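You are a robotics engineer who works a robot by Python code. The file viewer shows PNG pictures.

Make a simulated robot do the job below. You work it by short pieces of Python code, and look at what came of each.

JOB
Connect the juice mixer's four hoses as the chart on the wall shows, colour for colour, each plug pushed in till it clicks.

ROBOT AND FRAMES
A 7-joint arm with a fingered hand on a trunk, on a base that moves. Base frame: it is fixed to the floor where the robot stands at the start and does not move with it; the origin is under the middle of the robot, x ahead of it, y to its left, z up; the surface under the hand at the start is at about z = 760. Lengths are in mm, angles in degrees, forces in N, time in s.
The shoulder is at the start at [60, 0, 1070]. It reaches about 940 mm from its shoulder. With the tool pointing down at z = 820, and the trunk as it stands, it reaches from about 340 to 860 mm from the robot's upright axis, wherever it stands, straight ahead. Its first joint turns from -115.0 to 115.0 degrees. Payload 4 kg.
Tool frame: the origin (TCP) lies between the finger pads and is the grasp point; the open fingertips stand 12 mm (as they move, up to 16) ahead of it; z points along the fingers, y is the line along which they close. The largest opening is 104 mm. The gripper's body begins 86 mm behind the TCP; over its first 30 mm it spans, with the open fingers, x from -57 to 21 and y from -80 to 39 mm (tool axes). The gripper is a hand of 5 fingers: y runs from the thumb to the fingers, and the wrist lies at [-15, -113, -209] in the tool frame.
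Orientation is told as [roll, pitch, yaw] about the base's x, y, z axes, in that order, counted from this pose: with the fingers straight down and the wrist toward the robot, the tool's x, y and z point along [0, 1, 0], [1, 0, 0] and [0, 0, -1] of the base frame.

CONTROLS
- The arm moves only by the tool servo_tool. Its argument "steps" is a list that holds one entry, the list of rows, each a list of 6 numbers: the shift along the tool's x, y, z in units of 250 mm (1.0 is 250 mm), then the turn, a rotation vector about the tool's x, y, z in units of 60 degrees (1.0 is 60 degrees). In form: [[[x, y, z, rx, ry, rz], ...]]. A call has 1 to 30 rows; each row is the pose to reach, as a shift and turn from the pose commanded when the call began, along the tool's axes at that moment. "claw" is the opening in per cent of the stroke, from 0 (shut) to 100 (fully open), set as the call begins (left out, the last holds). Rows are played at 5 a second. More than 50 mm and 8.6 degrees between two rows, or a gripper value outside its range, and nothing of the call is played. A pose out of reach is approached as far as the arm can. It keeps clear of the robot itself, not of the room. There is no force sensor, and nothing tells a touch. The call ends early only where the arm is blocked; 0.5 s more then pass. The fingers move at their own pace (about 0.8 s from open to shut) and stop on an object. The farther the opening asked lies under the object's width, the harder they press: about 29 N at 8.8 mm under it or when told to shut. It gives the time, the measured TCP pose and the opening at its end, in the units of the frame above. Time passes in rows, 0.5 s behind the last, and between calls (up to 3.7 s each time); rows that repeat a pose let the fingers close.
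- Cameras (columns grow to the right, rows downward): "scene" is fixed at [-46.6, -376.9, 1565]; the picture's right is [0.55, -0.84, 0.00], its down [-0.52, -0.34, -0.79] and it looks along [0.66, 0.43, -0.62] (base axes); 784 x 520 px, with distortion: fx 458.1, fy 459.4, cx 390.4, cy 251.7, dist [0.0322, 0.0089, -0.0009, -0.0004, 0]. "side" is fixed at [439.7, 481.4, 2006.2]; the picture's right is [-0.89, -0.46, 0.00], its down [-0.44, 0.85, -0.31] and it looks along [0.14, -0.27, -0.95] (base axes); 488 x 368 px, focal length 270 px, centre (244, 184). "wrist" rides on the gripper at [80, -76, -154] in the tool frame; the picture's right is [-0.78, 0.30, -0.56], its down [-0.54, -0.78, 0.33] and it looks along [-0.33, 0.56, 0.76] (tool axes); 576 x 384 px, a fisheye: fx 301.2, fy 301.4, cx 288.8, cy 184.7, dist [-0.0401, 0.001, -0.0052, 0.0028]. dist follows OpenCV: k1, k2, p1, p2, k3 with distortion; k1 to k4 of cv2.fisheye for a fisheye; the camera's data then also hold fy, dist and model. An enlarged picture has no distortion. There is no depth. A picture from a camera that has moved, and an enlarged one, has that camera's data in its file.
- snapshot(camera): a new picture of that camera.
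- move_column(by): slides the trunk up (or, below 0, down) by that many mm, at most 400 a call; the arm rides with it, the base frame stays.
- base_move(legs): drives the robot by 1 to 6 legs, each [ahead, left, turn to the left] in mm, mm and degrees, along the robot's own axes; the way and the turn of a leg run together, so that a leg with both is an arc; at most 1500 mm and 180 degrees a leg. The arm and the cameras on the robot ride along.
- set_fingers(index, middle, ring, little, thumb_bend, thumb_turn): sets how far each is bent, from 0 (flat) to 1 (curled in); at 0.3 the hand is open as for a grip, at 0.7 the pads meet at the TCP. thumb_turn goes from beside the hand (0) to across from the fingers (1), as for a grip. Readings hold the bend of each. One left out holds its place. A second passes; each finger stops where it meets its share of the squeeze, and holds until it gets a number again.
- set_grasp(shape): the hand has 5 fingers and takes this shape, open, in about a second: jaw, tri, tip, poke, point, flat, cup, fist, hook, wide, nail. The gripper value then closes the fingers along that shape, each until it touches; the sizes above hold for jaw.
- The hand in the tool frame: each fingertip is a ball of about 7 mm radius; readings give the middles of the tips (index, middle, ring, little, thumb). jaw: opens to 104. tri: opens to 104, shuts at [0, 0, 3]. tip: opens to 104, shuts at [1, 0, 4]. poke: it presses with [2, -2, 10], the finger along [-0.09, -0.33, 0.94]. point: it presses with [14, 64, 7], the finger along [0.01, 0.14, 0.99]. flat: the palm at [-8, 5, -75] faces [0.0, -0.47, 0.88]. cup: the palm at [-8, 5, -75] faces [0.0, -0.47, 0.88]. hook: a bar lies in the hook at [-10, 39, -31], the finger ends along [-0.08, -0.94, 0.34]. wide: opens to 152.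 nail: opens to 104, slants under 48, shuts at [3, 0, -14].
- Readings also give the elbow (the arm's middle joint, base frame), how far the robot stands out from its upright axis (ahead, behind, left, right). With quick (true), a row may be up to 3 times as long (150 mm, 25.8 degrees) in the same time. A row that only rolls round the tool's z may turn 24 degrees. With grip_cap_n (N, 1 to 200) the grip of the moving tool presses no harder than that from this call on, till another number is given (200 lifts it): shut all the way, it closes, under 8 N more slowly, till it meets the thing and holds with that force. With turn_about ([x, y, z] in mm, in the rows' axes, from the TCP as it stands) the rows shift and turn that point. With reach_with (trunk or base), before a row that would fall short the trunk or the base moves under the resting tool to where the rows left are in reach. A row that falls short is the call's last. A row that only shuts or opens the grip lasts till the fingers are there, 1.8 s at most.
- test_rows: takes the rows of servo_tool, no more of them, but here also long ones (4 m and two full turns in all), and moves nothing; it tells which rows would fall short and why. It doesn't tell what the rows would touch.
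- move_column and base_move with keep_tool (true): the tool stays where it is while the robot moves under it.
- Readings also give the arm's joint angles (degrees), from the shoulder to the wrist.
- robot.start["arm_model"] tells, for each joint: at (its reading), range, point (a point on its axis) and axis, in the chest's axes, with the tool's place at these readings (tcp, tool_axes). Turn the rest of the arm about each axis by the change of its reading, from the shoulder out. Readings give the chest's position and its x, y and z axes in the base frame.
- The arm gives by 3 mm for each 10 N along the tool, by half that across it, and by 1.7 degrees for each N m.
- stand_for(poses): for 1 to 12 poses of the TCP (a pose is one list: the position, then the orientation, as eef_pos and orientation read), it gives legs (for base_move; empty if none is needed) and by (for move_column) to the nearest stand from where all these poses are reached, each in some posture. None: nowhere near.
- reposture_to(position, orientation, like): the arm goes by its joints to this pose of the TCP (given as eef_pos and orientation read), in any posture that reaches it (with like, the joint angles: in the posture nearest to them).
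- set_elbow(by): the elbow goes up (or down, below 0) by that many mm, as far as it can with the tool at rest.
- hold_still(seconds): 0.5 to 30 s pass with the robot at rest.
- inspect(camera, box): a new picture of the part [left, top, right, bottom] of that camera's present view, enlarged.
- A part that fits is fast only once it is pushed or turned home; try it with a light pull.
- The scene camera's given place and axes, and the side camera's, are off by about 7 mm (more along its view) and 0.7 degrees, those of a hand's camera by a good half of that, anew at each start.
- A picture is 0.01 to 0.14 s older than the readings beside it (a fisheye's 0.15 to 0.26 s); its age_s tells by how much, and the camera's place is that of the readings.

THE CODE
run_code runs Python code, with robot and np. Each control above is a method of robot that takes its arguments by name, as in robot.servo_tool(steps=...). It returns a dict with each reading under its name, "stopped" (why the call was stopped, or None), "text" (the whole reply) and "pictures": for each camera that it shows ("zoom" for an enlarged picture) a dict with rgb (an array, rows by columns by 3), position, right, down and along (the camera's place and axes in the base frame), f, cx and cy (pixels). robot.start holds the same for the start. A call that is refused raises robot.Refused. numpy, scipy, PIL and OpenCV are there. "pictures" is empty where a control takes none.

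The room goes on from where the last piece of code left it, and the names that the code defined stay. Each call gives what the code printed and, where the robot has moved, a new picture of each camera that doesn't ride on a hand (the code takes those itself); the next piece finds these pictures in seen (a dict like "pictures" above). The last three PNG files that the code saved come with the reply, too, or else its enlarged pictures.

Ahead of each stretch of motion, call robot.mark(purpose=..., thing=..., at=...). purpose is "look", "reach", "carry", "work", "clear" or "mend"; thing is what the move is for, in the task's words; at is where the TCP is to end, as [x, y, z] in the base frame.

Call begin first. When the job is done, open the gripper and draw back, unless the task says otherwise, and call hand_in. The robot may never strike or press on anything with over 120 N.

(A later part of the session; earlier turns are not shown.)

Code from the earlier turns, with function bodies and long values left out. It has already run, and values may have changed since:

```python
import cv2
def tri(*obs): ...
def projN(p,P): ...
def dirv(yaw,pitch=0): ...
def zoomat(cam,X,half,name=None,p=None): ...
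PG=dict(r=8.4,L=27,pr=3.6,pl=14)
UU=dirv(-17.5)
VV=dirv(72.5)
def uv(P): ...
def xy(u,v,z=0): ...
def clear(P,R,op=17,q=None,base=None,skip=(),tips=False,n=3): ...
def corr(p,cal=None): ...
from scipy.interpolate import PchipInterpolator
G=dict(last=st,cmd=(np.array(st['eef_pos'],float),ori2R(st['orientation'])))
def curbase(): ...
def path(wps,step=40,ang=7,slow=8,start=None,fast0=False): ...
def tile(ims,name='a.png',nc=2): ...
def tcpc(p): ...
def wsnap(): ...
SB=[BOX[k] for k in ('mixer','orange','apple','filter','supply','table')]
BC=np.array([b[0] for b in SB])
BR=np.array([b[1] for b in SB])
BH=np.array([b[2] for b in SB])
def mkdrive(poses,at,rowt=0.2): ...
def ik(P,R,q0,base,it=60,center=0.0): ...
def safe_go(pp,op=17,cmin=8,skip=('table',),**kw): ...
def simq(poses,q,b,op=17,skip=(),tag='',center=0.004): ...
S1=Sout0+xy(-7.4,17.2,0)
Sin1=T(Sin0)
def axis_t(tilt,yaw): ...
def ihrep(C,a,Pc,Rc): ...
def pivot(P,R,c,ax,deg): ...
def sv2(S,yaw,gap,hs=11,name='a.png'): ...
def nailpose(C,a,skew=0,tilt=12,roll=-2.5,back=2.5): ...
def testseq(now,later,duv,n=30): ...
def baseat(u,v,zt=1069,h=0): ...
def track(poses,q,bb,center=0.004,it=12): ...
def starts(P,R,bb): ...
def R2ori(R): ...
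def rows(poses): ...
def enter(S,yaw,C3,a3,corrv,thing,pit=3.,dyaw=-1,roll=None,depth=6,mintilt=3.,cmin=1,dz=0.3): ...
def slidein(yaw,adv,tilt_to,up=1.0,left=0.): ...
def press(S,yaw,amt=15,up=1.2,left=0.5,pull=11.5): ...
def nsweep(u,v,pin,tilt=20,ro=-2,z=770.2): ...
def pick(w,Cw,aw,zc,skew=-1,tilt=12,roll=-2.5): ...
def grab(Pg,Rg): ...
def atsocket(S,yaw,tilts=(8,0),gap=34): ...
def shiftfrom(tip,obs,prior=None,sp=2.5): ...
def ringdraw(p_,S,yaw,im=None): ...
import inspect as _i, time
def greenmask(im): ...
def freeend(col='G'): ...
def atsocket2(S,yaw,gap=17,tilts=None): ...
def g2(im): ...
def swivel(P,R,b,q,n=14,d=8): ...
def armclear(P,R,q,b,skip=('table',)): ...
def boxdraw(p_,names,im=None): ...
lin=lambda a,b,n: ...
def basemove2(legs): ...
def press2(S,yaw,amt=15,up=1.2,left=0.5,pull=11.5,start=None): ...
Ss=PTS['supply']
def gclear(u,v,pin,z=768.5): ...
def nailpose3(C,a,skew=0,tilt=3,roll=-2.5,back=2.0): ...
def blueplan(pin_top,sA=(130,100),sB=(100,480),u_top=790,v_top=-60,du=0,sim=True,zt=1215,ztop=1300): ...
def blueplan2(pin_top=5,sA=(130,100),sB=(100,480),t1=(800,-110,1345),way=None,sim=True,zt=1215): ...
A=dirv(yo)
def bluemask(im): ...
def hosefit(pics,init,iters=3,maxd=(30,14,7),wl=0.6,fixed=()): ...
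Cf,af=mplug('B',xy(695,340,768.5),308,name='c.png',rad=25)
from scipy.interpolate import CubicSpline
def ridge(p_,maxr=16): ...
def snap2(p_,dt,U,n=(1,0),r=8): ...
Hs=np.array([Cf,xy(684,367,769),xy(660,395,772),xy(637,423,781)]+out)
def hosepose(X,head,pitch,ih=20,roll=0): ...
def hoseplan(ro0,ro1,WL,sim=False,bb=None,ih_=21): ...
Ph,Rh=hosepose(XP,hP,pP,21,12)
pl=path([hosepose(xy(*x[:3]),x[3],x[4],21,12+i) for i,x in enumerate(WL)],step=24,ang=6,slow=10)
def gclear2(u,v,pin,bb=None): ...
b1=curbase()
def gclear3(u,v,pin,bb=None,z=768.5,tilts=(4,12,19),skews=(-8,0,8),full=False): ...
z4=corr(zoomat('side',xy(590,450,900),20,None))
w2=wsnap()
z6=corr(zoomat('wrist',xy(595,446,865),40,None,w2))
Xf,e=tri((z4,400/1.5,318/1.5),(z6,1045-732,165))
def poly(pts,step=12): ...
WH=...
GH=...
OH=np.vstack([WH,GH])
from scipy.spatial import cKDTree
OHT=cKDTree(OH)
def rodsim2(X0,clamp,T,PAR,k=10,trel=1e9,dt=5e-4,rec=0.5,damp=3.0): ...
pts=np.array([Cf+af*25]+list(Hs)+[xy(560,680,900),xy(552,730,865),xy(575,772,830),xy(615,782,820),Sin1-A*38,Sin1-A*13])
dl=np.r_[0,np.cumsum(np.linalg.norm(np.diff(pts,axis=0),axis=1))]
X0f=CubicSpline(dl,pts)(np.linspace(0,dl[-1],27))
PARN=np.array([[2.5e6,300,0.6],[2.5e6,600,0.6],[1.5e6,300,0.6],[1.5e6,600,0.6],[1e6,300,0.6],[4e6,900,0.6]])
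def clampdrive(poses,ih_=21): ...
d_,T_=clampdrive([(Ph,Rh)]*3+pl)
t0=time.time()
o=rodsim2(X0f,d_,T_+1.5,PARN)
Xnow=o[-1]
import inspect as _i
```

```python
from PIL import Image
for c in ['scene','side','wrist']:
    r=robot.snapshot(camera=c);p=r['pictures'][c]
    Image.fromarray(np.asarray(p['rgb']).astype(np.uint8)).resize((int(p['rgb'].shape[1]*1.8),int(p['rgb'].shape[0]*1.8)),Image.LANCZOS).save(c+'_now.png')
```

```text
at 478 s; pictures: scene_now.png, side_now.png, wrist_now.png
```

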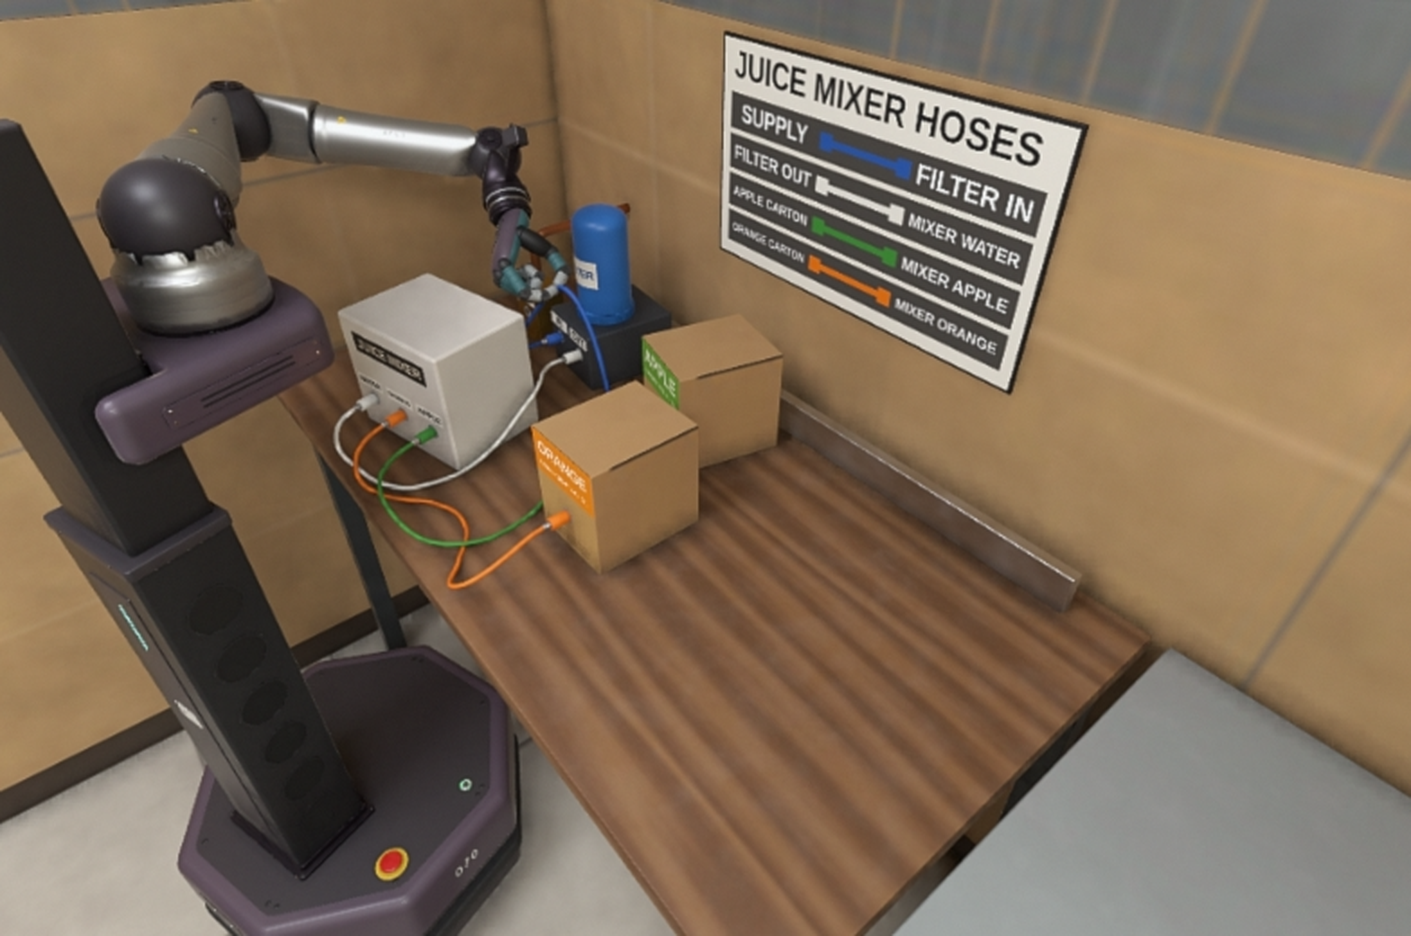

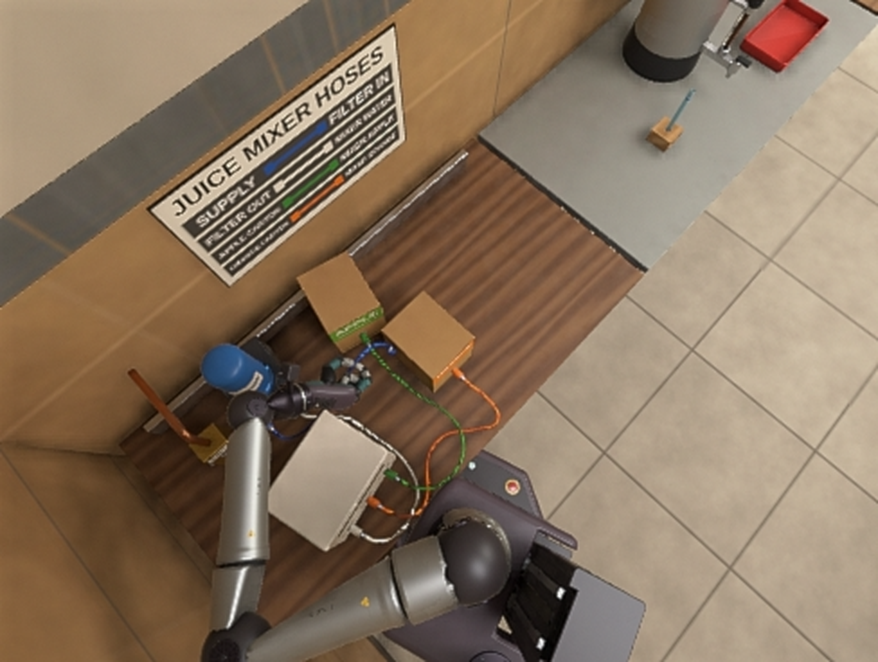

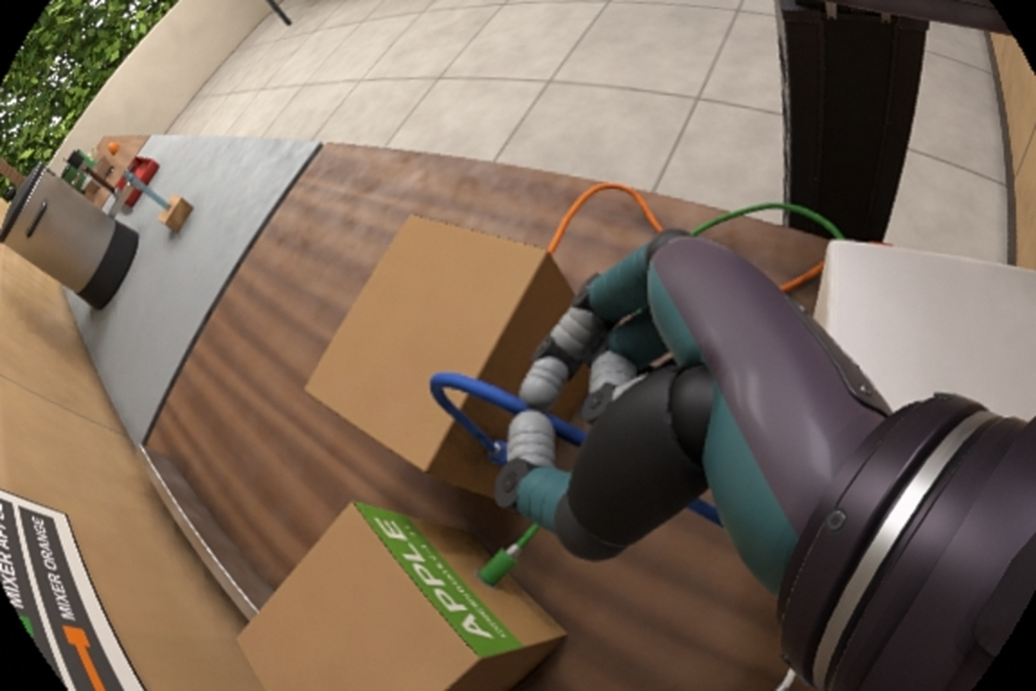

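```python
for c,R,h in SB:
    print([uv(c+R@(h*[i,j,0])).round().tolist() for i,j in [(1,1),(1,-1),(-1,-1),(-1,1)]],round(c[2]+h[2]))
print('IN',uv(Sin1),'OUT',uv(S1),'SUP',uv(Ss), 'b1',b1, PG)
for X in Xnow[1:3]:
    print([ (int(uv(p)[0]),int(uv(p)[1]),int(p[2])) for p in X])
import time
t0=time.time()
def hclear(u,v,pin,z=768.5):
    best=(-99,)
    for tl in (4,12,19):
        for sk in (-8,0,8):
            P_,R_=nailpose(xy(u,v,z),dirv(pin-17.5),sk,tl,-2);P_[2]+=z-768.5
            c=clear(P_,R_,25,skip=('table',),tips=True,n=1)[0];best=max(best,(c[1],tl,sk,c[0]))
    return best
pins=list(range(-180,180,15))
print('      '+' '.join('%4d'%p for p in pins))
for u in range(340,700,50):
    for v in (510,540,570):
        print(u,v,' '.join('%4d'%hclear(u,v,p)[0] for p in pins))
print(time.time()-t0)
```

```text
[[510.0, 873.0], [562.0, 651.0], [400.0, 613.0], [348.0, 835.0]] 961
[[615.0, 436.0], [615.0, 299.0], [447.0, 298.0], [447.0, 435.0]] 931
[[856.0, 490.0], [822.0, 357.0], [660.0, 399.0], [693.0, 531.0]] 931
[[855.0, 793.0], [855.0, 654.0], [687.0, 655.0], [687.0, 793.0]] 863
[[747.0, 927.0], [747.0, 859.0], [685.0, 859.0], [685.0, 927.0]] 870
[[942.0, 1080.0], [942.0, -240.0], [262.0, -240.0], [262.0, 1080.0]] 761
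IN [689.5 776.6] OUT [682.5 705.1] SUP [689.1 893.2] b1 (291.9, 554.3, 0.0, 1214.0) {'r': 8.48, 'L': 27.1, 'pr': 3.6, 'pl': 14.2}
[(578, 445, 840), (578, 447, 865), (577, 449, 890), (577, 451, 915), (577, 454, 940), (576, 458, 965), (575, 465, 989), (574, 474, 1013), (572, 487, 1034), (569, 506, 1050), (565, 530, 1054), (562, 551, 1041), (560, 570, 1025), (560, 588, 1007), (561, 606, 989), (562, 623, 971), (563, 640, 952), (565, 658, 934), (568, 675, 916), (572, 693, 899), (577, 711, 882), (584, 729, 866), (595, 746, 851), (609, 762, 837), (628, 774, 827), (651, 780, 820), (676, 777, 820)]
[(578, 446, 839), (578, 448, 864), (577, 450, 889), (577, 452, 914), (577, 455, 939), (576, 459, 964), (575, 465, 988), (574, 474, 1012), (572, 487, 1033), (569, 506, 1049), (565, 530, 1054), (562, 551, 1041), (560, 570, 1024), (560, 587, 1006), (561, 605, 988), (562, 621, 969), (564, 638, 950), (566, 655, 932), (569, 673, 914), (572, 690, 897), (578, 708, 880), (585, 726, 864), (595, 744, 849), (609, 760, 836), (628, 773, 826), (651, 780, 820), (676, 777, 820)]
      -180 -165 -150 -135 -120 -105  -90  -75  -60  -45  -30  -15    0   15   30   45   60   75   90  105  120  135  150  165
340 510   52   26    1   29   30   24   13    6   -8    2   16   18   28   52   76   85   82   86   85   74   65   66   66   63
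340 540   45   26   11   25   25   22   11   -6  -37   -5   -4   -1   21   45   69   90   90   85   78   69   57   48   44   47
340 570   17    6    7    6    3   -4  -14  -35  -47  -26  -25   -8   14   38   63   68   66   59   50   40   29   25   28   27
390 510    3  -22   -7   -2   -3   15   15   12    4  -24   -9    6    6    3   28   44   49   48   39   29   30   30   27   17
390 540    4  -11   11    9    4    4    5    1  -26  -47  -19  -18  -21   -4   21   44   64   64   56   51   49   44   33   25
390 570   -2    0   -3  -16  -18  -18  -20  -26  -51  -58  -41  -41  -35  -11   14   36   41   42   40   35   29   20    9   -3
440 510  -44  -33  -18  -18   -3   18   18   19   15  -13  -35  -20   -2    0   -7   10   15    7    9   10    7   -1  -12  -26
440 540  -27  -12   -2    8    8    5    9    9  -14  -42  -56  -27  -25  -27  -28   -4   17   27   39   39   35   24    5  -20
440 570   -6   -4   -3   -4  -14  -20  -20  -20  -43  -58  -68  -48  -47  -48  -35  -11   10   27   41   43   39   26   16   -5
490 510  -44  -33  -18  -18   -4   17   28   25   24   -1  -24  -39  -35    0    4    5    1    2    8    3  -10  -29  -48  -52
490 540  -27  -12   -3    9   15   14   21   21    1  -31  -44  -57  -46  -25  -25  -18   -5   13   17   15   16  -10  -29  -35
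490 570   -7    7    7    5   -2   -8   -8   -9  -25  -47  -64  -70  -57  -48  -48  -47  -35  -17    7   15   15   14   -7  -13
540 510  -38  -25  -22  -22  -20   14   31   31   25   15   -7  -28  -35  -16    7    8    3    6    6   -6  -28  -40  -49  -53
540 540  -24  -14  -16  -12    4   23   23   24   19    4  -21  -46  -52  -43  -15   -7    6   14   14    9   -2  -20  -29  -35
540 570   -5    5    6    4    5    3    3    3   -3  -16  -35  -53  -68  -59  -43  -36  -23   -5    4    7   11    6   -7  -14
590 510  -22  -31  -31  -37  -28  -15  -15  -12    2    9    4    5  -23   -5   10   10    7    6    6   -6  -29  -40  -38  -25
590 540  -16  -20  -24  -28   -2   -1   -8    3   14   20   17   -3  -30  -34   -4    5   17   19   15   13   -2  -20  -30  -23
590 570   -2   -3  -15    1   11    9   -1    5   12   12    2   -9  -30  -52  -33  -24  -12    6   15   11   13    5   -7  -14
640 510  -31  -48  -56  -44  -22  -18  -18  -18    1   19   26   28   21    7   13   10    2   -3   -4   -7  -29  -34  -26  -20
640 540  -24  -41  -47  -21  -18  -18  -15   -4    6   24   37   36   20  -11    7   15   11    5    5    5   -5  -21  -22  -13
640 570  -17  -40  -22  -18  -18  -10   -5   -1    1   14   20   27   20   -4  -22   -1    2   17   16   10    2   -2   -8   -5
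690 510  -70  -68  -60  -42  -32  -23  -18  -14  -11   -9   -7   -5   -7  -15  -26  -37  -40  -37  -39  -51  -60  -58  -60  -64
690 540  -67  -59  -39  -18  -18  -18   -3    4    2   -1    6    6    0  -10  -19  -22  -22  -23  -32  -43  -42  -43  -48  -52
690 570  -56  -41  -18  -18  -18    1    7    5    3  -23   -3    8    8   -3   -6   -4   -5  -13  -23  -23  -23  -27  -33  -40
8.380576848983765
at 478 s; pictures: none, as the robot has not moved
```

```python
t0=time.time()
gu=np.arange(460,701,20);gv=np.arange(490,611,15);gp=np.arange(-135,46,12)
HC=np.array([[[hclear(u,v,p)[0] for p in gp] for v in gv] for u in gu],float)
from scipy.interpolate import RegularGridInterpolator as RGI
HCi=RGI((gu,gv,gp),HC,bounds_error=False,fill_value=-60)
print(time.time()-t0)
src=_i.getsource(rodsim2).replace('def rodsim2','def rodsim3').replace('tg=np.array([P+a*l/2,P-a*l/2])','tg=np.stack([P+a*l/2,P-a*l/2],1)')
exec(src)
print([ (int(uv(p)[0]),int(uv(p)[1]),int(p[2])) for p in OH[::max(1,len(OH)//50)]])
```

```text
23.808448314666748
[(676, 689, 820), (666, 691, 820), (656, 692, 820), (646, 691, 819), (636, 690, 819), (626, 687, 818), (617, 683, 816), (608, 678, 815), (600, 672, 814), (593, 665, 813), (586, 658, 811), (579, 651, 809), (572, 645, 808), (564, 639, 805), (556, 634, 803), (547, 630, 800), (538, 626, 798), (529, 623, 795), (520, 620, 792), (511, 616, 788), (502, 613, 785), (493, 610, 782), (484, 607, 779), (475, 604, 776), (466, 601, 773), (456, 599, 771), (447, 596, 769), (437, 594, 767), (427, 593, 766), (417, 592, 765), (407, 591, 764), (397, 592, 763), (387, 593, 763), (378, 595, 763), (368, 599, 763), (359, 603, 763), (350, 609, 763), (660, 469, 820), (650, 471, 820), (640, 473, 820), (631, 476, 818), (621, 477, 816), (612, 479, 813), (602, 481, 810), (593, 482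, 807), (583, 483, 803), (574, 484, 800), (564, 484, 797), (555, 484, 793), (546, 484, 790), (536, 483, 787), (527, 482, 784), (517, 481, 780), (508, 480, 777), (498, 478, 774), (489, 476, 772), (479, 474, 769), (470, 472, 768), (460, 469, 766), (450, 467, 765), (441, 464, 765), (431, 462, 764), (421, 460, 764), (411, 459, 765), (401, 458, 765), (391, 457, 766), (381, 457, 767), (372, 458, 768), (362, 459, 769), (352, 462, 771)]
at 478 s; pictures: none, as the robot has not moved
```

```python
def hdir(head,pitch):
    h=np.radians(np.asarray(head)-17.5);p=np.radians(pitch);return np.stack([np.cos(h)*np.cos(p),np.sin(h)*np.cos(p),np.sin(p)],-1)
def xyN(W):return W[...,0:1]*UU+W[...,1:2]*VV+W[...,2:3]*np.array([0,0,1.])
print(xyN(np.array([564,541,1048.])),xy(564,541,1048))
def bdrive(WP,ts):
    """WP (B,n,5): u,v,z,head,pitch"""
    f=PchipInterpolator(ts,WP,axis=1)
    def d(t):
        w=f(min(t,ts[-1]));return xyN(w[:,:3]),hdir(w[:,3],w[:,4])
    return d
def plugstate(X):
    c=X[...,1,:];a=X[...,0,:]-X[...,2,:]
    return np.stack([c@UU,c@VV,c[...,2],(np.degrees(np.arctan2(a[...,1],a[...,0]))+17.5+180)%360-180,np.degrees(np.arcsin(a[...,2]/np.linalg.norm(a,axis=-1)))],-1)
W0=np.array([564,541,1048,-72,34.])
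WA=np.array([610,610,1020,-55,15.])
P3=PARN[[1,2,5]]
t0=time.time()
o=rodsim3(Xnow[[1,2,5]],bdrive(np.array([[W0,WA]]*3),[0,1.2]),2.2,P3)
XA=o[-1];print(plugstate(XA).round(),[ (uv(x[0]),round(x[0][2])) for x in XA],time.time()-t0)
def wclear(w,roll=0,op=5):
    P_,R_=hosepose(xy(*w[:3]),w[3],w[4],21,roll);return clear(P_,R_,op,tips=True,n=1)[0]
for w in [WA,[640,620,975,-45,10],[600,620,900,-45,-10],[590,640,900,-45,-10],[590,640,900,-60,-10],[600,660,900,-60,-10],[600,660,900,-75,-10],[570,610,880,-45,-10],[570,590,860,-30,-10],[570,640,970,-45,-20]]:
    print(w,[wclear(w,r) for r in (-10,0,10,20)])
```

```text
[ 700.6  346.4 1048. ] [ 700.6  346.4 1048. ]
[[ 624.  478.  847. -112.  -63.]
 [ 620.  480.  846. -115.  -62.]
 [ 629.  477.  849. -111.  -65.]] [(array([620. , 467.4]), 825), (array([615.1, 468.9]), 824), (array([624.8, 466.9]), 826)] 3.1294853687286377
[ 610.  610. 1020.  -55.   15.] [('mixer', 50), ('mixer', 47), ('mixer', 44), ('mixer', 41)]
[640, 620, 975, -45, 10] [('mixer', 22), ('mixer', 20), ('mixer', 17), ('mixer', 12)]
[600, 620, 900, -45, -10] [('mixer', -16), ('mixer', -12), ('mixer', -14), ('mixer', -10)]
[590, 640, 900, -45, -10] [('mixer', -28), ('mixer', -31), ('mixer', -31), ('mixer', -27)]
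[590, 640, 900, -60, -10] [('mixer', -21), ('mixer', -28), ('mixer', -34), ('mixer', -40)]
[600, 660, 900, -60, -10] [('cyl', -8), ('mixer', -14), ('mixer', -20), ('mixer', -26)]
[600, 660, 900, -75, -10] [('cyl', -38), ('mixer', -8), ('mixer', -12), ('mixer', -20)]
[570, 610, 880, -45, -10] [('mixer', -25), ('mixer', -24), ('mixer', -20), ('mixer', -17)]
[570, 590, 860, -30, -10] [('mixer', -33), ('mixer', -24), ('mixer', -18), ('mixer', -6)]
[570, 640, 970, -45, -20] [('mixer', 7), ('mixer', 8), ('mixer', 9), ('mixer', 9)]
at 478 s; pictures: none, as the robot has not moved
```

```python
WA=np.array([600,625,1055,-55,20.])
o=rodsim3(Xnow[[1,2,5]],bdrive(np.array([[W0,WA]]*3),[0,1.2]),3.0,P3)
XA=o[-1];print(plugstate(XA).round(),[ (uv(x[0]),round(x[0][2])) for x in XA])
def hpen(W):
    c=99
    for a,b in zip(W[:-1],W[1:]):
        for s in (0.5,1):
            c=min(c,wclear(a+(b-a)*s,3,op=12)[1])
    return c
def evalW(Ws,PARs=(0,1),TS=(0,1.2,2.4,3.2),rel=3.5,Tt=4.8):
    n=len(Ws);k=len(PARs)
    WP=np.repeat(Ws,k,0);X0=np.tile(XA[list(PARs)],(n,1,1));PA=np.tile(P3[list(PARs)],(n,1))
    o=rodsim3(X0,bdrive(WP,np.array(TS)),Tt,PA,trel=rel,rec=rel)
    s=plugstate(o[-1]);sc=HCi(s[:,[0,1,3]])-np.maximum(0,s[:,2]-773)*2
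    return sc.reshape(n,k),s.reshape(n,k,5),o
rng=np.random.default_rng(0)
mu=np.array([[625,615,985,-40,5],[600,625,945,-45,-10],[590,620,925,-50,-15]],float)
sd=np.array([[25,20,15,15,15],[25,20,20,15,12],[25,25,25,18,12]],float)
def sample(mu,sd,n):
    out=[];tries=0
    while len(out)<n and tries<4000:
        tries+=1
        W=np.vstack([WA,mu+sd*rng.standard_normal(mu.shape)])
        if W[:,3].min()<-76 or W[:,4].min()<-35:continue
        if hpen(W)>=12:out.append(W)
    return np.array(out),tries
t0=time.time();Ws,tr=sample(mu,sd,32);print(len(Ws),tr,time.time()-t0)
sc,s,o=evalW(Ws);print(time.time()-t0)
HIST=[(Ws,sc,s)]
for i in np.argsort(-sc.min(1))[:32]:print(Ws[i,1:].round().astype(int).tolist(),sc[i].round(),s[i][:,:4].round().astype(int).tolist())
```

```text
[[650. 551. 863. -59. -86.]
 [650. 552. 862. -59. -86.]
 [654. 546. 866. -58. -85.]] [(array([651.2, 549.9]), 838), (array([650.6, 550.8]), 837), (array([655.5, 543.8]), 841)]
32 610 4.591360330581665
42.49551343917847
[[599, 573, 993, -29, -1], [608, 601, 958, -16, -23], [563, 607, 960, -65, -16]] [27. 29.] [[645, 531, 771, -6], [642, 531, 770, -7]]
[[620, 594, 994, -43, -2], [613, 615, 973, -40, -16], [541, 587, 952, -51, -18]] [20. 14.] [[658, 530, 770, 0], [659, 524, 770, 6]]
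[[619, 586, 995, -44, 7], [629, 642, 949, -58, -20], [558, 606, 969, -52, -15]] [23.  9.] [[660, 532, 771, -6], [662, 525, 770, 11]]
[[598, 593, 977, -43, -7], [600, 569, 947, -58, 10], [550, 587, 902, -28, -32]] [15. -3.] [[648, 532, 770, 3], [651, 538, 770, 19]]
[[661, 625, 998, -69, 1], [600, 605, 945, -49, -24], [604, 604, 915, -33, -23]] [15. -5.] [[677, 540, 771, -8], [678, 542, 770, 20]]
[[629, 626, 1008, -27, -18], [587, 581, 956, -52, -25], [599, 592, 950, -37, 12]] [-6. -5.] [[689, 567, 770, 42], [683, 573, 770, 32]]
[[629, 603, 999, -20, -6], [613, 628, 951, -47, -25], [625, 594, 903, -38, -13]] [ -9. -12.] [[683, 559, 770, 42], [687, 557, 770, 31]]
[[663, 619, 970, -47, -5], [604, 604, 971, -50, -13], [613, 601, 925, -18, -10]] [ -3. -16.] [[692, 544, 770, 4], [693, 548, 770, 24]]
[[650, 652, 983, -32, 4], [596, 608, 965, -59, -25], [586, 606, 982, -45, 11]] [ 16. -60.] [[647, 549, 770, 3], [671, 534, 771, 101]]
[[621, 603, 998, -38, 16], [621, 633, 960, -62, -26], [626, 611, 941, -30, -11]] [ 19. -60.] [[666, 541, 771, -3], [679, 533, 773, 50]]
[[645, 616, 945, -25, 2], [597, 599, 954, -56, -14], [561, 566, 958, -70, -24]] [-12. -60.] [[687, 557, 770, 34], [687, 556, 770, 53]]
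[[662, 612, 995, -25, 26], [593, 603, 968, -36, -32], [617, 586, 916, -61, -18]] [-60. -60.] [[711, 560, 770, 26], [718, 551, 770, 29]]
[[605, 614, 978, -32, 0], [619, 645, 985, -51, -1], [616, 626, 966, -42, -13]] [  6. -60.] [[647, 564, 770, 11], [692, 560, 770, 163]]
[[633, 603, 990, -18, 7], [619, 625, 954, -59, -25], [565, 571, 946, -7, -18]] [-60. -60.] [[706, 559, 770, 38], [705, 561, 770, 39]]
[[661, 644, 968, -29, -7], [581, 593, 964, -41, -4], [626, 637, 940, -37, -28]] [-60. -60.] [[706, 579, 770, 40], [717, 584, 770, 39]]
[[626, 630, 984, -16, -17], [568, 619, 967, -46, -26], [609, 592, 957, -34, 3]] [-60.  -0.] [[698, 587, 770, 45], [697, 586, 770, 44]]
[[642, 656, 1003, -27, -7], [633, 613, 963, -42, 6], [615, 594, 949, -58, -7]] [-60. -60.] [[699, 599, 770, 52], [708, 597, 770, 66]]
[[601, 639, 1007, -55, -14], [570, 610, 943, -58, -34], [594, 583, 896, -54, -32]] [-60. -60.] [[617, 555, 770, 84], [621, 556, 771, 86]]
[[613, 620, 987, -34, 15], [649, 642, 961, -29, -7], [636, 604, 922, -38, -15]] [-10. -60.] [[675, 549, 770, 39], [706, 559, 770, 153]]
[[594, 636, 985, -19, 0], [559, 589, 923, -31, -28], [589, 602, 959, -49, -27]] [-10. -60.] [[658, 589, 770, 26], [661, 586, 770, 48]]
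[[618, 622, 1000, -30, 37], [617, 617, 978, -50, -7], [595, 563, 932, -45, -18]] [ -8. -63.] [[671, 544, 770, 35], [682, 540, 774, 76]]
[[617, 640, 993, -35, -14], [659, 624, 993, -58, -17], [655, 593, 935, -56, -25]] [-63. -60.] [[686, 581, 775, 135], [688, 583, 770, 144]]
[[640, 604, 988, -66, 23], [593, 650, 989, -45, -10], [586, 629, 980, -27, -12]] [ 19. -64.] [[639, 555, 773, 0], [664, 538, 775, 87]]
[[627, 627, 1003, -43, 17], [678, 575, 939, -46, -10], [595, 604, 1004, -55, -12]] [-70. -61.] [[633, 521, 778, 100], [650, 529, 774, 126]]
[[645, 594, 1001, -45, 11], [590, 612, 932, -32, -30], [593, 604, 912, -17, -23]] [ 14. -73.] [[666, 535, 770, 4], [700, 558, 780, -120]]
[[600, 616, 1008, -28, -13], [613, 576, 913, -44, -20], [629, 623, 957, -48, -13]] [-17. -77.] [[640, 572, 770, 25], [673, 568, 781, 128]]
[[628, 601, 996, -4, -2], [658, 607, 949, -44, -7], [603, 597, 920, -7, -27]] [-78. -71.] [[718, 584, 782, 101], [716, 582, 779, 114]]
[[642, 643, 990, -40, 5], [655, 631, 957, -31, -15], [612, 571, 936, -39, -13]] [-80. -74.] [[710, 572, 783, 112], [715, 572, 780, 127]]
[[618, 614, 995, -35, -15], [626, 604, 940, -36, -11], [567, 601, 913, -24, -31]] [ -1. -81.] [[661, 561, 770, 24], [682, 567, 784, 121]]
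[[616, 613, 1026, -24, -7], [642, 623, 960, -54, -21], [610, 601, 905, -34, -29]] [-83. -73.] [[696, 566, 784, 121], [701, 565, 780, 133]]
[[666, 575, 984, -56, 17], [581, 602, 938, -51, -33], [601, 560, 954, -56, -4]] [-16. -87.] [[658, 498, 783, 20], [672, 494, 787, 89]]
[[644, 614, 1001, -55, -7], [632, 621, 938, -44, -18], [623, 589, 921, -44, -16]] [-89. -60.] [[695, 545, 788, 139], [711, 559, 770, -148]]
at 478 s; pictures: none, as the robot has not moved
```

```python
mu=np.array([[600,580,990,-38,-3],[595,598,958,-32,-18],[555,600,950,-52,-18]],float)
sd=np.array([[15,12,12,12,10],[18,15,15,14,10],[20,15,22,14,10]],float)
t0=time.time()
for it in range(2):
    Ws,tr=sample(mu,sd,28);sc,s,o=evalW(Ws,(0,1,2));HIST.append((Ws,sc,s))
    f=0.5*sc.min(1)+0.5*sc.mean(1);ix=np.argsort(-f)
    print('it',it,tr,time.time()-t0)
    for i in ix[:10]:print(Ws[i,1:].round().astype(int).tolist(),sc[i].round(),s[i][:,[0,1,3]].round().astype(int).tolist())
    print('median',np.median(f))
    mu=Ws[ix[:7],1:].mean(0);sd=0.5*sd+0.5*Ws[ix[:7],1:].std(0)
print(mu.round(),sd.round())
```

```text
it 0 80 46.446022033691406
[[598, 562, 987, -36, 0], [597, 608, 950, -35, -13], [565, 604, 962, -62, -27]] [29. 23. 28.] [[640, 518, -10], [641, 511, -5], [645, 515, -13]]
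[[627, 572, 996, -37, 16], [617, 609, 965, -39, -24], [526, 589, 950, -51, -20]] [19. 23. 21.] [[657, 520, -1], [653, 521, -4], [654, 518, -2]]
[[594, 593, 983, -39, 6], [587, 614, 973, -35, -18], [565, 591, 921, -49, -24]] [14. 30. 25.] [[640, 524, 3], [640, 532, -7], [645, 516, -5]]
[[629, 580, 983, -36, -5], [603, 601, 966, -28, -24], [523, 586, 949, -38, -23]] [16. 22. 20.] [[656, 533, 4], [657, 531, -3], [658, 531, -1]]
[[623, 555, 988, -49, -3], [625, 599, 961, -21, -18], [584, 610, 964, -72, -9]] [20. 16. 12.] [[648, 502, -20], [646, 497, -27], [648, 498, -20]]
[[616, 574, 970, -37, 4], [598, 611, 954, -24, -20], [553, 593, 982, -28, -24]] [16. 10. 19.] [[654, 533, 3], [660, 518, 10], [650, 523, 0]]
[[593, 574, 1005, -32, 10], [606, 601, 960, -35, -14], [553, 590, 983, -56, -12]] [27.  3. 23.] [[640, 530, -4], [643, 522, 10], [636, 526, -4]]
[[608, 587, 985, -41, -9], [612, 612, 967, -21, -10], [564, 598, 969, -44, -13]] [21.  4. 23.] [[645, 530, -1], [646, 525, 13], [646, 529, -2]]
[[621, 587, 989, -38, -12], [593, 613, 969, -47, -4], [536, 583, 951, -39, -14]] [19.  2. 16.] [[661, 532, 0], [664, 531, 18], [663, 533, 4]]
[[603, 583, 980, -41, 4], [575, 593, 957, -40, -10], [571, 598, 963, -42, -19]] [17. -3. 22.] [[652, 526, 1], [654, 511, 31], [653, 527, -2]]
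median -3.96371620376997
it 1 42 91.81508016586304
[[620, 565, 1002, -46, -1], [614, 620, 957, -38, -15], [547, 595, 975, -65, -25]] [32. 31. 28.] [[639, 517, -15], [642, 516, -14], [639, 514, -12]]
[[611, 564, 974, -39, -3], [597, 618, 957, -31, -11], [542, 596, 951, -27, -33]] [29. 30. 23.] [[652, 524, -12], [653, 527, -13], [657, 516, -11]]
[[611, 574, 980, -32, 12], [651, 600, 997, -38, -18], [541, 602, 973, -57, -28]] [28. 28. 23.] [[649, 534, -8], [652, 531, -9], [650, 531, -2]]
[[621, 580, 1007, -49, 6], [594, 597, 962, -20, -27], [546, 582, 925, -49, -16]] [22. 24. 22.] [[654, 508, -7], [655, 509, -15], [653, 505, -13]]
[[594, 583, 993, -29, 0], [604, 596, 965, -31, -15], [531, 605, 965, -56, -15]] [19. 29. 22.] [[645, 543, 0], [646, 537, -8], [650, 539, -1]]
[[592, 560, 986, -30, 11], [606, 617, 958, -37, -17], [574, 593, 955, -55, -18]] [24. 19. 24.] [[647, 512, -8], [648, 512, -1], [653, 510, -12]]
[[628, 556, 992, -33, -10], [601, 598, 951, -19, -17], [537, 583, 969, -58, -16]] [19. 20. 25.] [[645, 514, -1], [646, 505, -4], [649, 515, -7]]
[[622, 565, 987, -42, 12], [610, 616, 947, -22, -21], [566, 586, 968, -54, -26]] [21. 18. 17.] [[650, 504, -8], [650, 505, -1], [647, 501, -3]]
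[[602, 579, 955, -51, 5], [625, 611, 960, -26, -18], [557, 580, 936, -64, -17]] [21. 15. 21.] [[636, 514, -4], [636, 514, 0], [638, 504, -12]]
[[618, 585, 998, -43, 21], [604, 611, 956, -16, -5], [560, 619, 952, -54, -31]] [23. 14. 16.] [[660, 527, -6], [661, 539, 10], [656, 524, -7]]
median 12.900604451348185
[[611. 569. 990. -37.   2.]
 [610. 607. 964. -31. -17.]
 [546. 594. 959. -53. -22.]] [[14. 11. 11.  8.  8.]
 [16. 10. 13.  9.  6.]
 [16. 10. 19. 13.  7.]]
at 478 s; pictures: none, as the robot has not moved
```

```python
Wb=np.array([WA,[612,572,990,-40,0],[606,610,960,-35,-16],[546,597,962,-55,-25]],float)
PA=np.vstack([PARN,[[2.5e6,600,1.0],[1.5e6,300,0.3]]]);XI=np.concatenate([Xnow,Xnow[[1,2]]])
TS=np.array([0,1.4,2.6,3.8,4.8])
o=rodsim3(XI,bdrive(np.array([np.vstack([W0,Wb])]*len(PA)),TS),7.0,PA,trel=5.5,rec=0.5)
for k in (3,5,7,9,11,12,14):
    print(k*0.5,plugstate(o[k]).round().astype(int).tolist())
def two(Xs,s=1.5):
    im=np.full((750,1500,3),255,np.uint8)
    px=lambda P:np.stack([(900-np.asarray(P)@VV)*s,(820-np.asarray(P)@UU)*s],-1).astype(np.int32)
    sx=lambda P:np.stack([750+(np.asarray(P)@UU-330)*s,(1150-np.asarray(P)[...,2])*s],-1).astype(np.int32)
    for c,R,h in SB[:-1]:
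        Q=np.array([c+R@(h*[i,j,0]) for i,j in [(1,1),(1,-1),(-1,-1),(-1,1)]]);Q=Q[(Q@VV>0)];cv2.polylines(im[:,:750],[px(Q)],True,(0,0,0),1)
    for p in OH:cv2.circle(im,tuple(px(p)),1,(0,150,0),-1);cv2.circle(im,tuple(sx(p)),1,(0,150,0),-1)
    cv2.line(im,(750,int(390*s)),(1500,int(390*s)),(0,0,0),1)
    for X,col in zip(Xs,[(255,0,0),(255,140,0),(0,0,255),(220,0,220),(0,180,180),(150,100,0),(0,0,0),(120,120,120)]):
        for f_ in (px,sx):
            cv2.polylines(im,[f_(X)],False,col,1,cv2.LINE_AA);cv2.line(im,tuple(f_(X[0])),tuple(f_(X[1]*1.5-X[0]*0.5)),col,4)
    return im
Image.fromarray(np.vstack([two(o[[3,5,7,9,11,14],1]),two(o[-1])])).save('a.png')
```

```text
1.5 [[669, 530, 876, -57, -81], [654, 555, 861, -44, -87], [653, 556, 860, -41, -87], [640, 573, 850, 43, -90], [642, 571, 852, 11, -89], [657, 549, 864, -52, -86], [654, 555, 861, -44, -87], [653, 556, 860, -41, -87]]
2.5 [[675, 507, 797, -74, -86], [673, 520, 789, -43, -86], [672, 520, 789, -41, -86], [660, 533, 789, 136, -82], [662, 531, 789, 132, -84], [677, 516, 792, -43, -85], [673, 520, 789, -43, -86], [672, 520, 789, -41, -86]]
3.5 [[675, 506, 789, -140, -84], [678, 517, 789, 159, -81], [677, 517, 789, 153, -79], [668, 531, 787, 159, -64], [670, 528, 787, 155, -65], [677, 515, 789, -138, -89], [678, 517, 789, 159, -81], [677, 517, 789, 152, -79]]
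4.5 [[671, 508, 789, -55, -82], [672, 517, 789, 31, -85], [675, 522, 789, -129, -83], [663, 531, 788, 141, -75], [669, 543, 785, -132, -59], [674, 515, 789, -15, -82], [672, 517, 789, 32, -84], [675, 522, 789, -130, -83]]
5.5 [[659, 507, 785, -8, -55], [658, 517, 783, 4, -49], [655, 519, 781, 3, -42], [640, 528, 780, 22, -39], [637, 534, 775, -2, -25], [662, 515, 784, -3, -53], [657, 517, 783, 4, -49], [659, 518, 781, -6, -41]]
6.0 [[656, 510, 777, -1, -30], [653, 523, 772, -2, -18], [652, 527, 770, -6, -12], [636, 538, 770, -5, -12], [641, 527, 770, 22, 4], [657, 515, 775, 1, -27], [645, 508, 777, 18, -30], [658, 517, 770, -17, -12]]
7.0 [[655, 512, 774, -6, -23], [653, 525, 770, -7, -14], [652, 527, 770, -8, -12], [636, 538, 770, -5, -12], [641, 527, 770, 22, 5], [657, 517, 774, -4, -23], [646, 508, 777, 19, -29], [658, 517, 770, -16, -12]]
at 478 s; pictures: a.png
```

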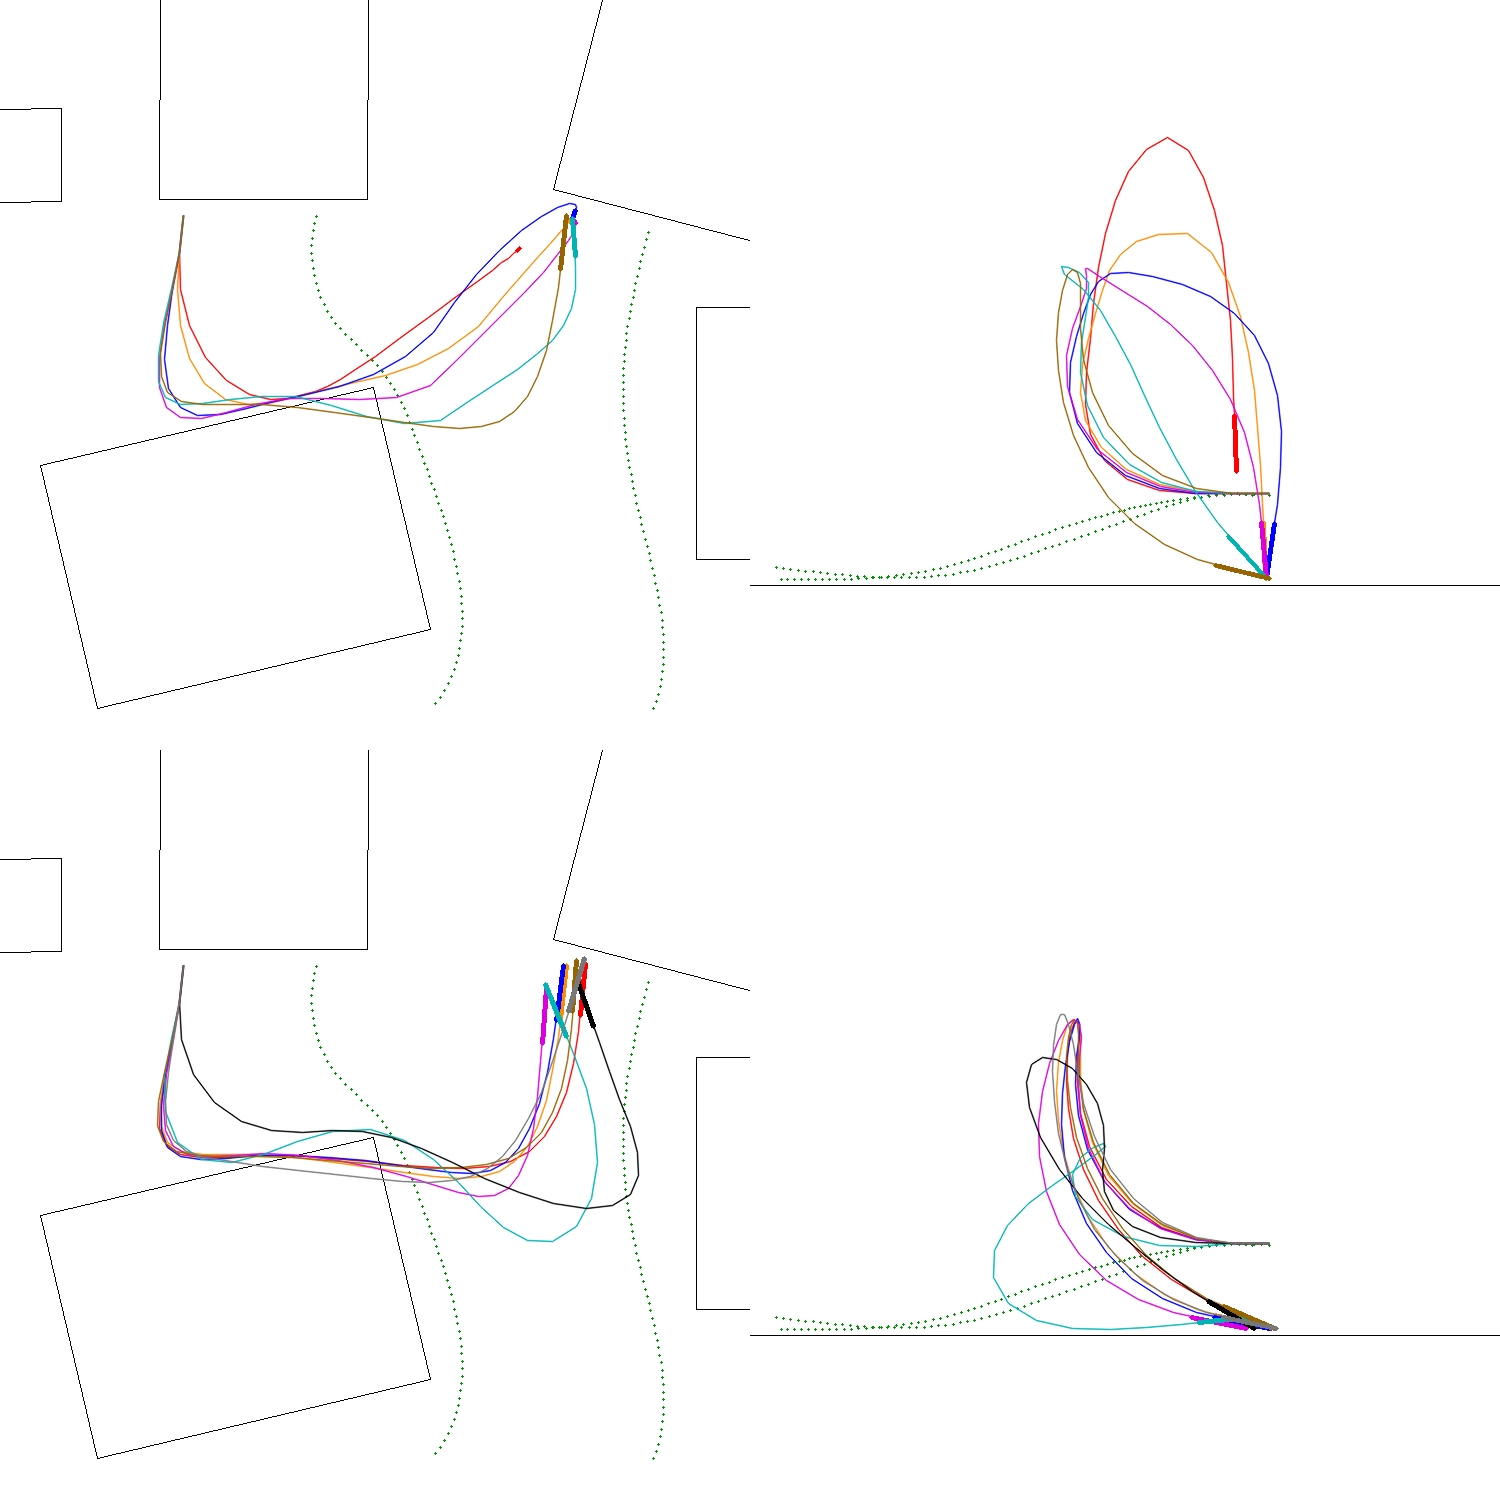

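```python
def hp(w,roll=3):return hosepose(xy(*w[:3]),w[3],w[4],21,roll)
W1=[606,582,1004,-42,2]
pp=path([hp([588,595,1056,-62,28],10),hp([602,598,1040,-50,14],6),hp(W1,3)],step=14,ang=4,slow=5)
pe=path([hp([590,596,975,-40,-12]),hp([546,597,962,-53,-24])],start=pp[-1],step=14,ang=4,slow=5)
q,e,m,c=simq(pp,np.array(G['last']['joint angles']),curbase(),op=5,skip=('table',))
simq(pe,q,curbase(),op=25,skip=('table',))
d,Tt=clampdrive([G['cmd']]+pp+[pp[-1]]*5+pe)
o=rodsim2(XI,d,Tt+2.2,PA,trel=Tt+0.7,rec=0.4)
print(Tt,len(pp),len(pe))
for k in range(0,len(o),2):print(round(k*0.4,1),plugstate(o[k][[0,1,2,3,5]]).round().astype(int).tolist())
print(plugstate(o[-1]).round().astype(int).tolist(),HCi(plugstate(o[-1])[:,[0,1,3]]).round())
```

```text
16 rows; end q [-43.  83. -78. 100.  44.  64. 116.] err 0 margin 12 jump 4 ('mixer', 57, 15)
 10 rows; end q [-32.  77. -69.  98.  45.  79. 108.] err 0 margin 36 jump 3 ('mixer', 23, 9)
6.2 16 10
0.0 [[591, 447, 874, -3, -87], [578, 448, 865, -82, -86], [578, 449, 864, -82, -86], [574, 471, 851, -86, -89], [582, 447, 867, -66, -87]]
0.8 [[607, 453, 892, -85, -76], [602, 487, 870, -86, -85], [602, 488, 870, -85, -85], [596, 510, 857, -99, -88], [603, 480, 874, -85, -84]]
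1.6 [[654, 491, 879, -64, -78], [640, 517, 862, -66, -86], [640, 518, 862, -66, -85], [629, 537, 850, -69, -88], [644, 511, 865, -66, -84]]
2.4 [[676, 512, 849, -49, -80], [659, 532, 835, -48, -86], [658, 533, 835, -48, -86], [645, 548, 826, -43, -89], [663, 527, 838, -48, -85]]
3.2 [[677, 513, 809, -52, -84], [665, 529, 799, -41, -87], [665, 529, 799, -41, -87], [651, 541, 792, -36, -89], [670, 524, 802, -41, -86]]
4.0 [[677, 513, 809, -51, -83], [665, 529, 799, -41, -87], [664, 529, 799, -41, -87], [651, 541, 791, -38, -89], [670, 524, 802, -42, -86]]
4.8 [[678, 522, 789, -48, -83], [667, 530, 789, -174, -88], [666, 530, 789, 170, -87], [656, 538, 789, 149, -78], [670, 527, 789, -91, -89]]
5.6 [[674, 518, 789, 12, -75], [662, 524, 788, 60, -75], [661, 524, 788, 62, -73], [650, 530, 787, 83, -65], [666, 523, 789, 45, -78]]
6.4 [[666, 519, 785, 1, -55], [651, 524, 784, 22, -52], [648, 524, 782, 20, -46], [633, 532, 779, 26, -37], [656, 523, 785, 18, -57]]
7.2 [[660, 527, 770, -9, -14], [645, 534, 770, -10, -12], [645, 524, 770, 4, -6], [632, 532, 770, 7, -12], [649, 532, 770, -9, -14]]
8.0 [[661, 524, 773, -2, -21], [645, 531, 770, -4, -12], [645, 524, 770, 9, -11], [632, 532, 770, 7, -12], [649, 527, 773, 2, -20]]
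[[661, 524, 774, -2, -22], [645, 531, 770, -3, -13], [645, 524, 770, 9, -11], [632, 532, 770, 7, -12], [636, 530, 770, 12, 7], [649, 527, 773, 3, -21], [643, 532, 770, 2, -14], [658, 515, 770, 0, 7]] [19. 25.  4. -2. -3. 15. 17. 18.]
at 478 s; pictures: none, as the robot has not moved
```

```python
robot.mark(purpose='mend',thing='blue hose plug',at=[float(x) for x in pp[-1][0]])
safe_go(pp+[pp[-1]]*2,op=5)
g=xy(662,530,805)
w=wsnap()
ps=[corr(zoomat('scene',g,60,None)),corr(zoomat('side',g,40,None)),corr(zoomat('wrist',g,110,None,w))]
tile([np.asarray(p['rgb']).astype(np.uint8) for p in ps]+[np.asarray(w['rgb']).astype(np.uint8) if 'rgb' in w else np.asarray(w['pictures']['wrist']['rgb']).astype(np.uint8)],'a.png',2)
```

```text
18 rows; end q [-43.  83. -78. 100.  44.  64. 116.] err 0 margin 12 jump 4 ('mixer', 57, 15)
t 481.8 pos [755.0, 371.0, 989.2] ori [23.0, 3.2, -149.6] w 0.2 q [-41.2, 75.3, -71.9, 101.2, 35.5, 58.8, 121.9] base [291.9, 554.3, 0.0] 1214.7 stopped None
at 482 s; pictures: scene, side, a.png
```

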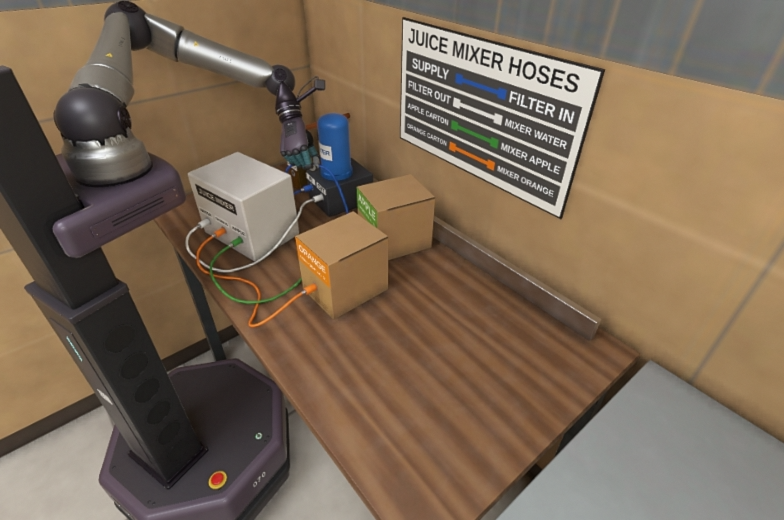

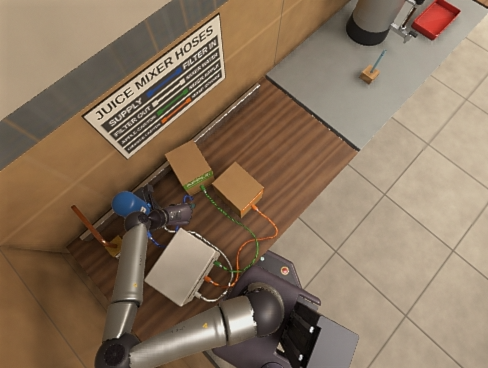

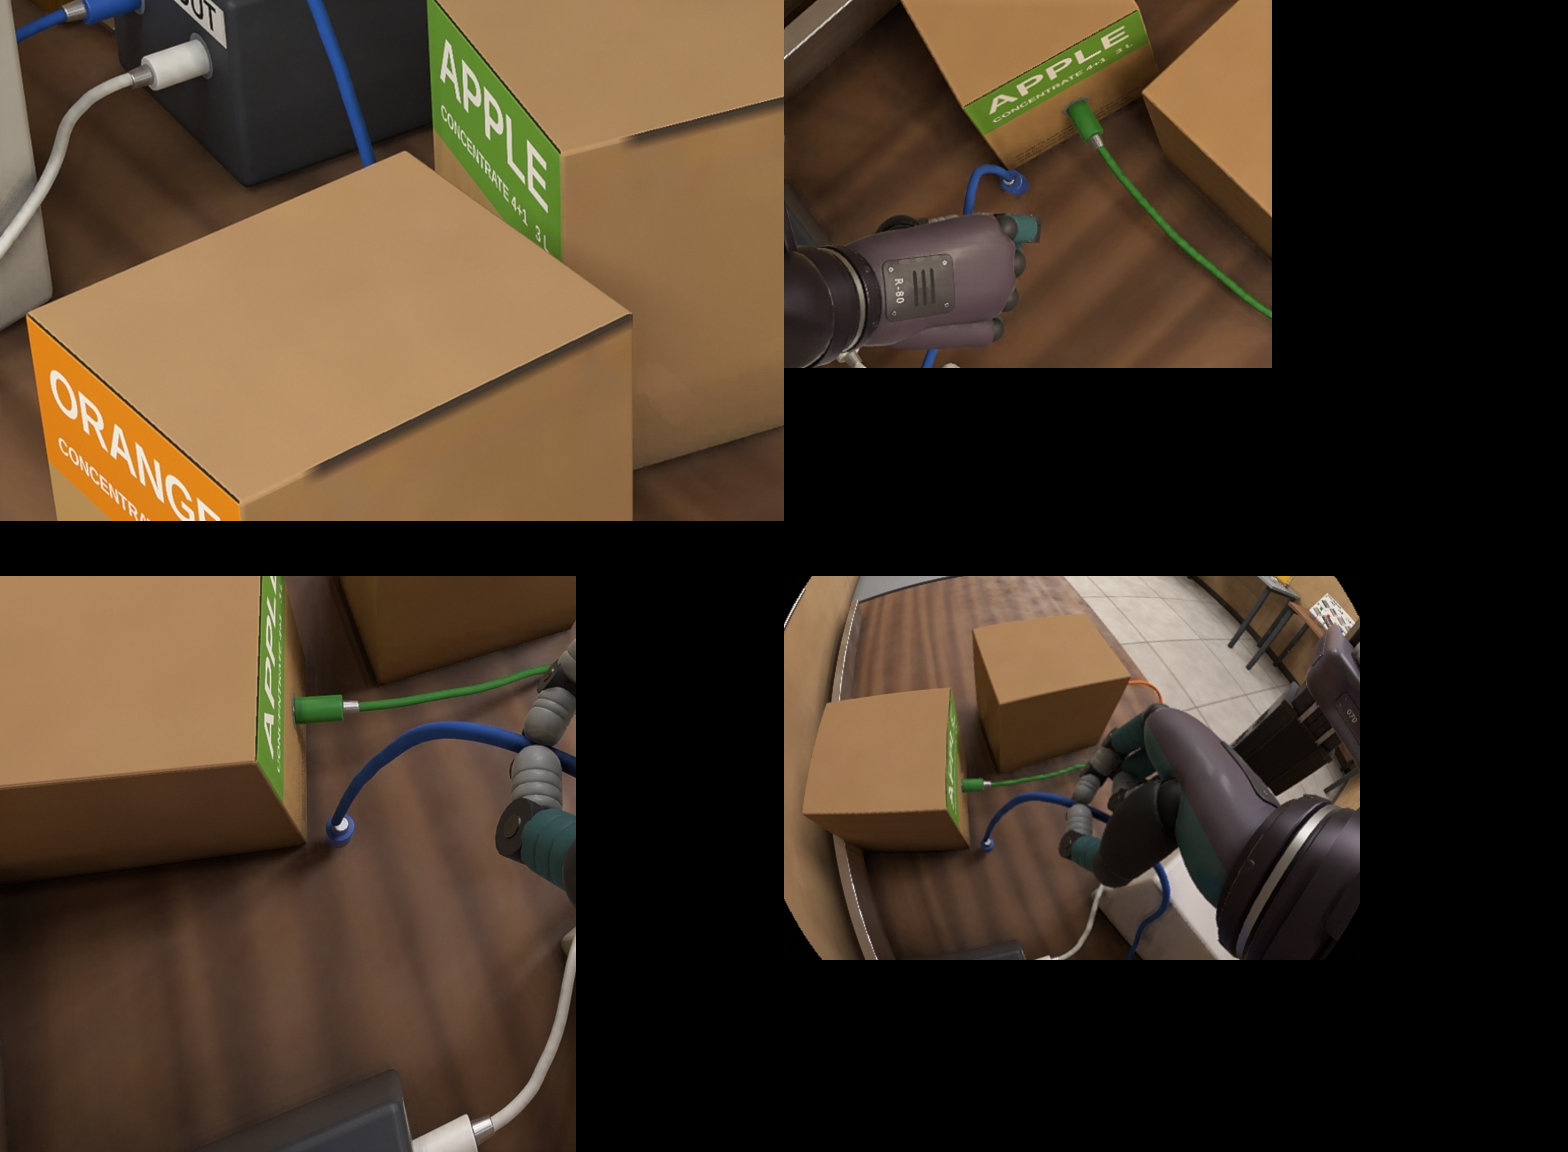

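```python
Pf=tri([(ps[1],(1012-784,181)),(ps[2],(341,824-576))]) if False else None
Xc=o[10]
ims=[]
big=[corr(zoomat('scene',xy(600,660,900),90,None)),corr(zoomat('side',xy(600,660,900),60,None)),ps[2],corr(zoomat('wrist',xy(580,720,900),110,None,w))]
for p in big:
    im=np.ascontiguousarray(np.asarray(p['rgb']).astype(np.uint8))
    for X,col in zip(Xc[[0,1,3,5]],[(255,0,0),(255,255,0),(255,0,255),(0,255,255)]):
        for q_ in projN(p,X):cv2.circle(im,(int(q_[0]),int(q_[1])),2,col,-1)
    ims.append(im)
tile(ims,'a.png',2)
```

```text
at 482 s; pictures: a.png
```

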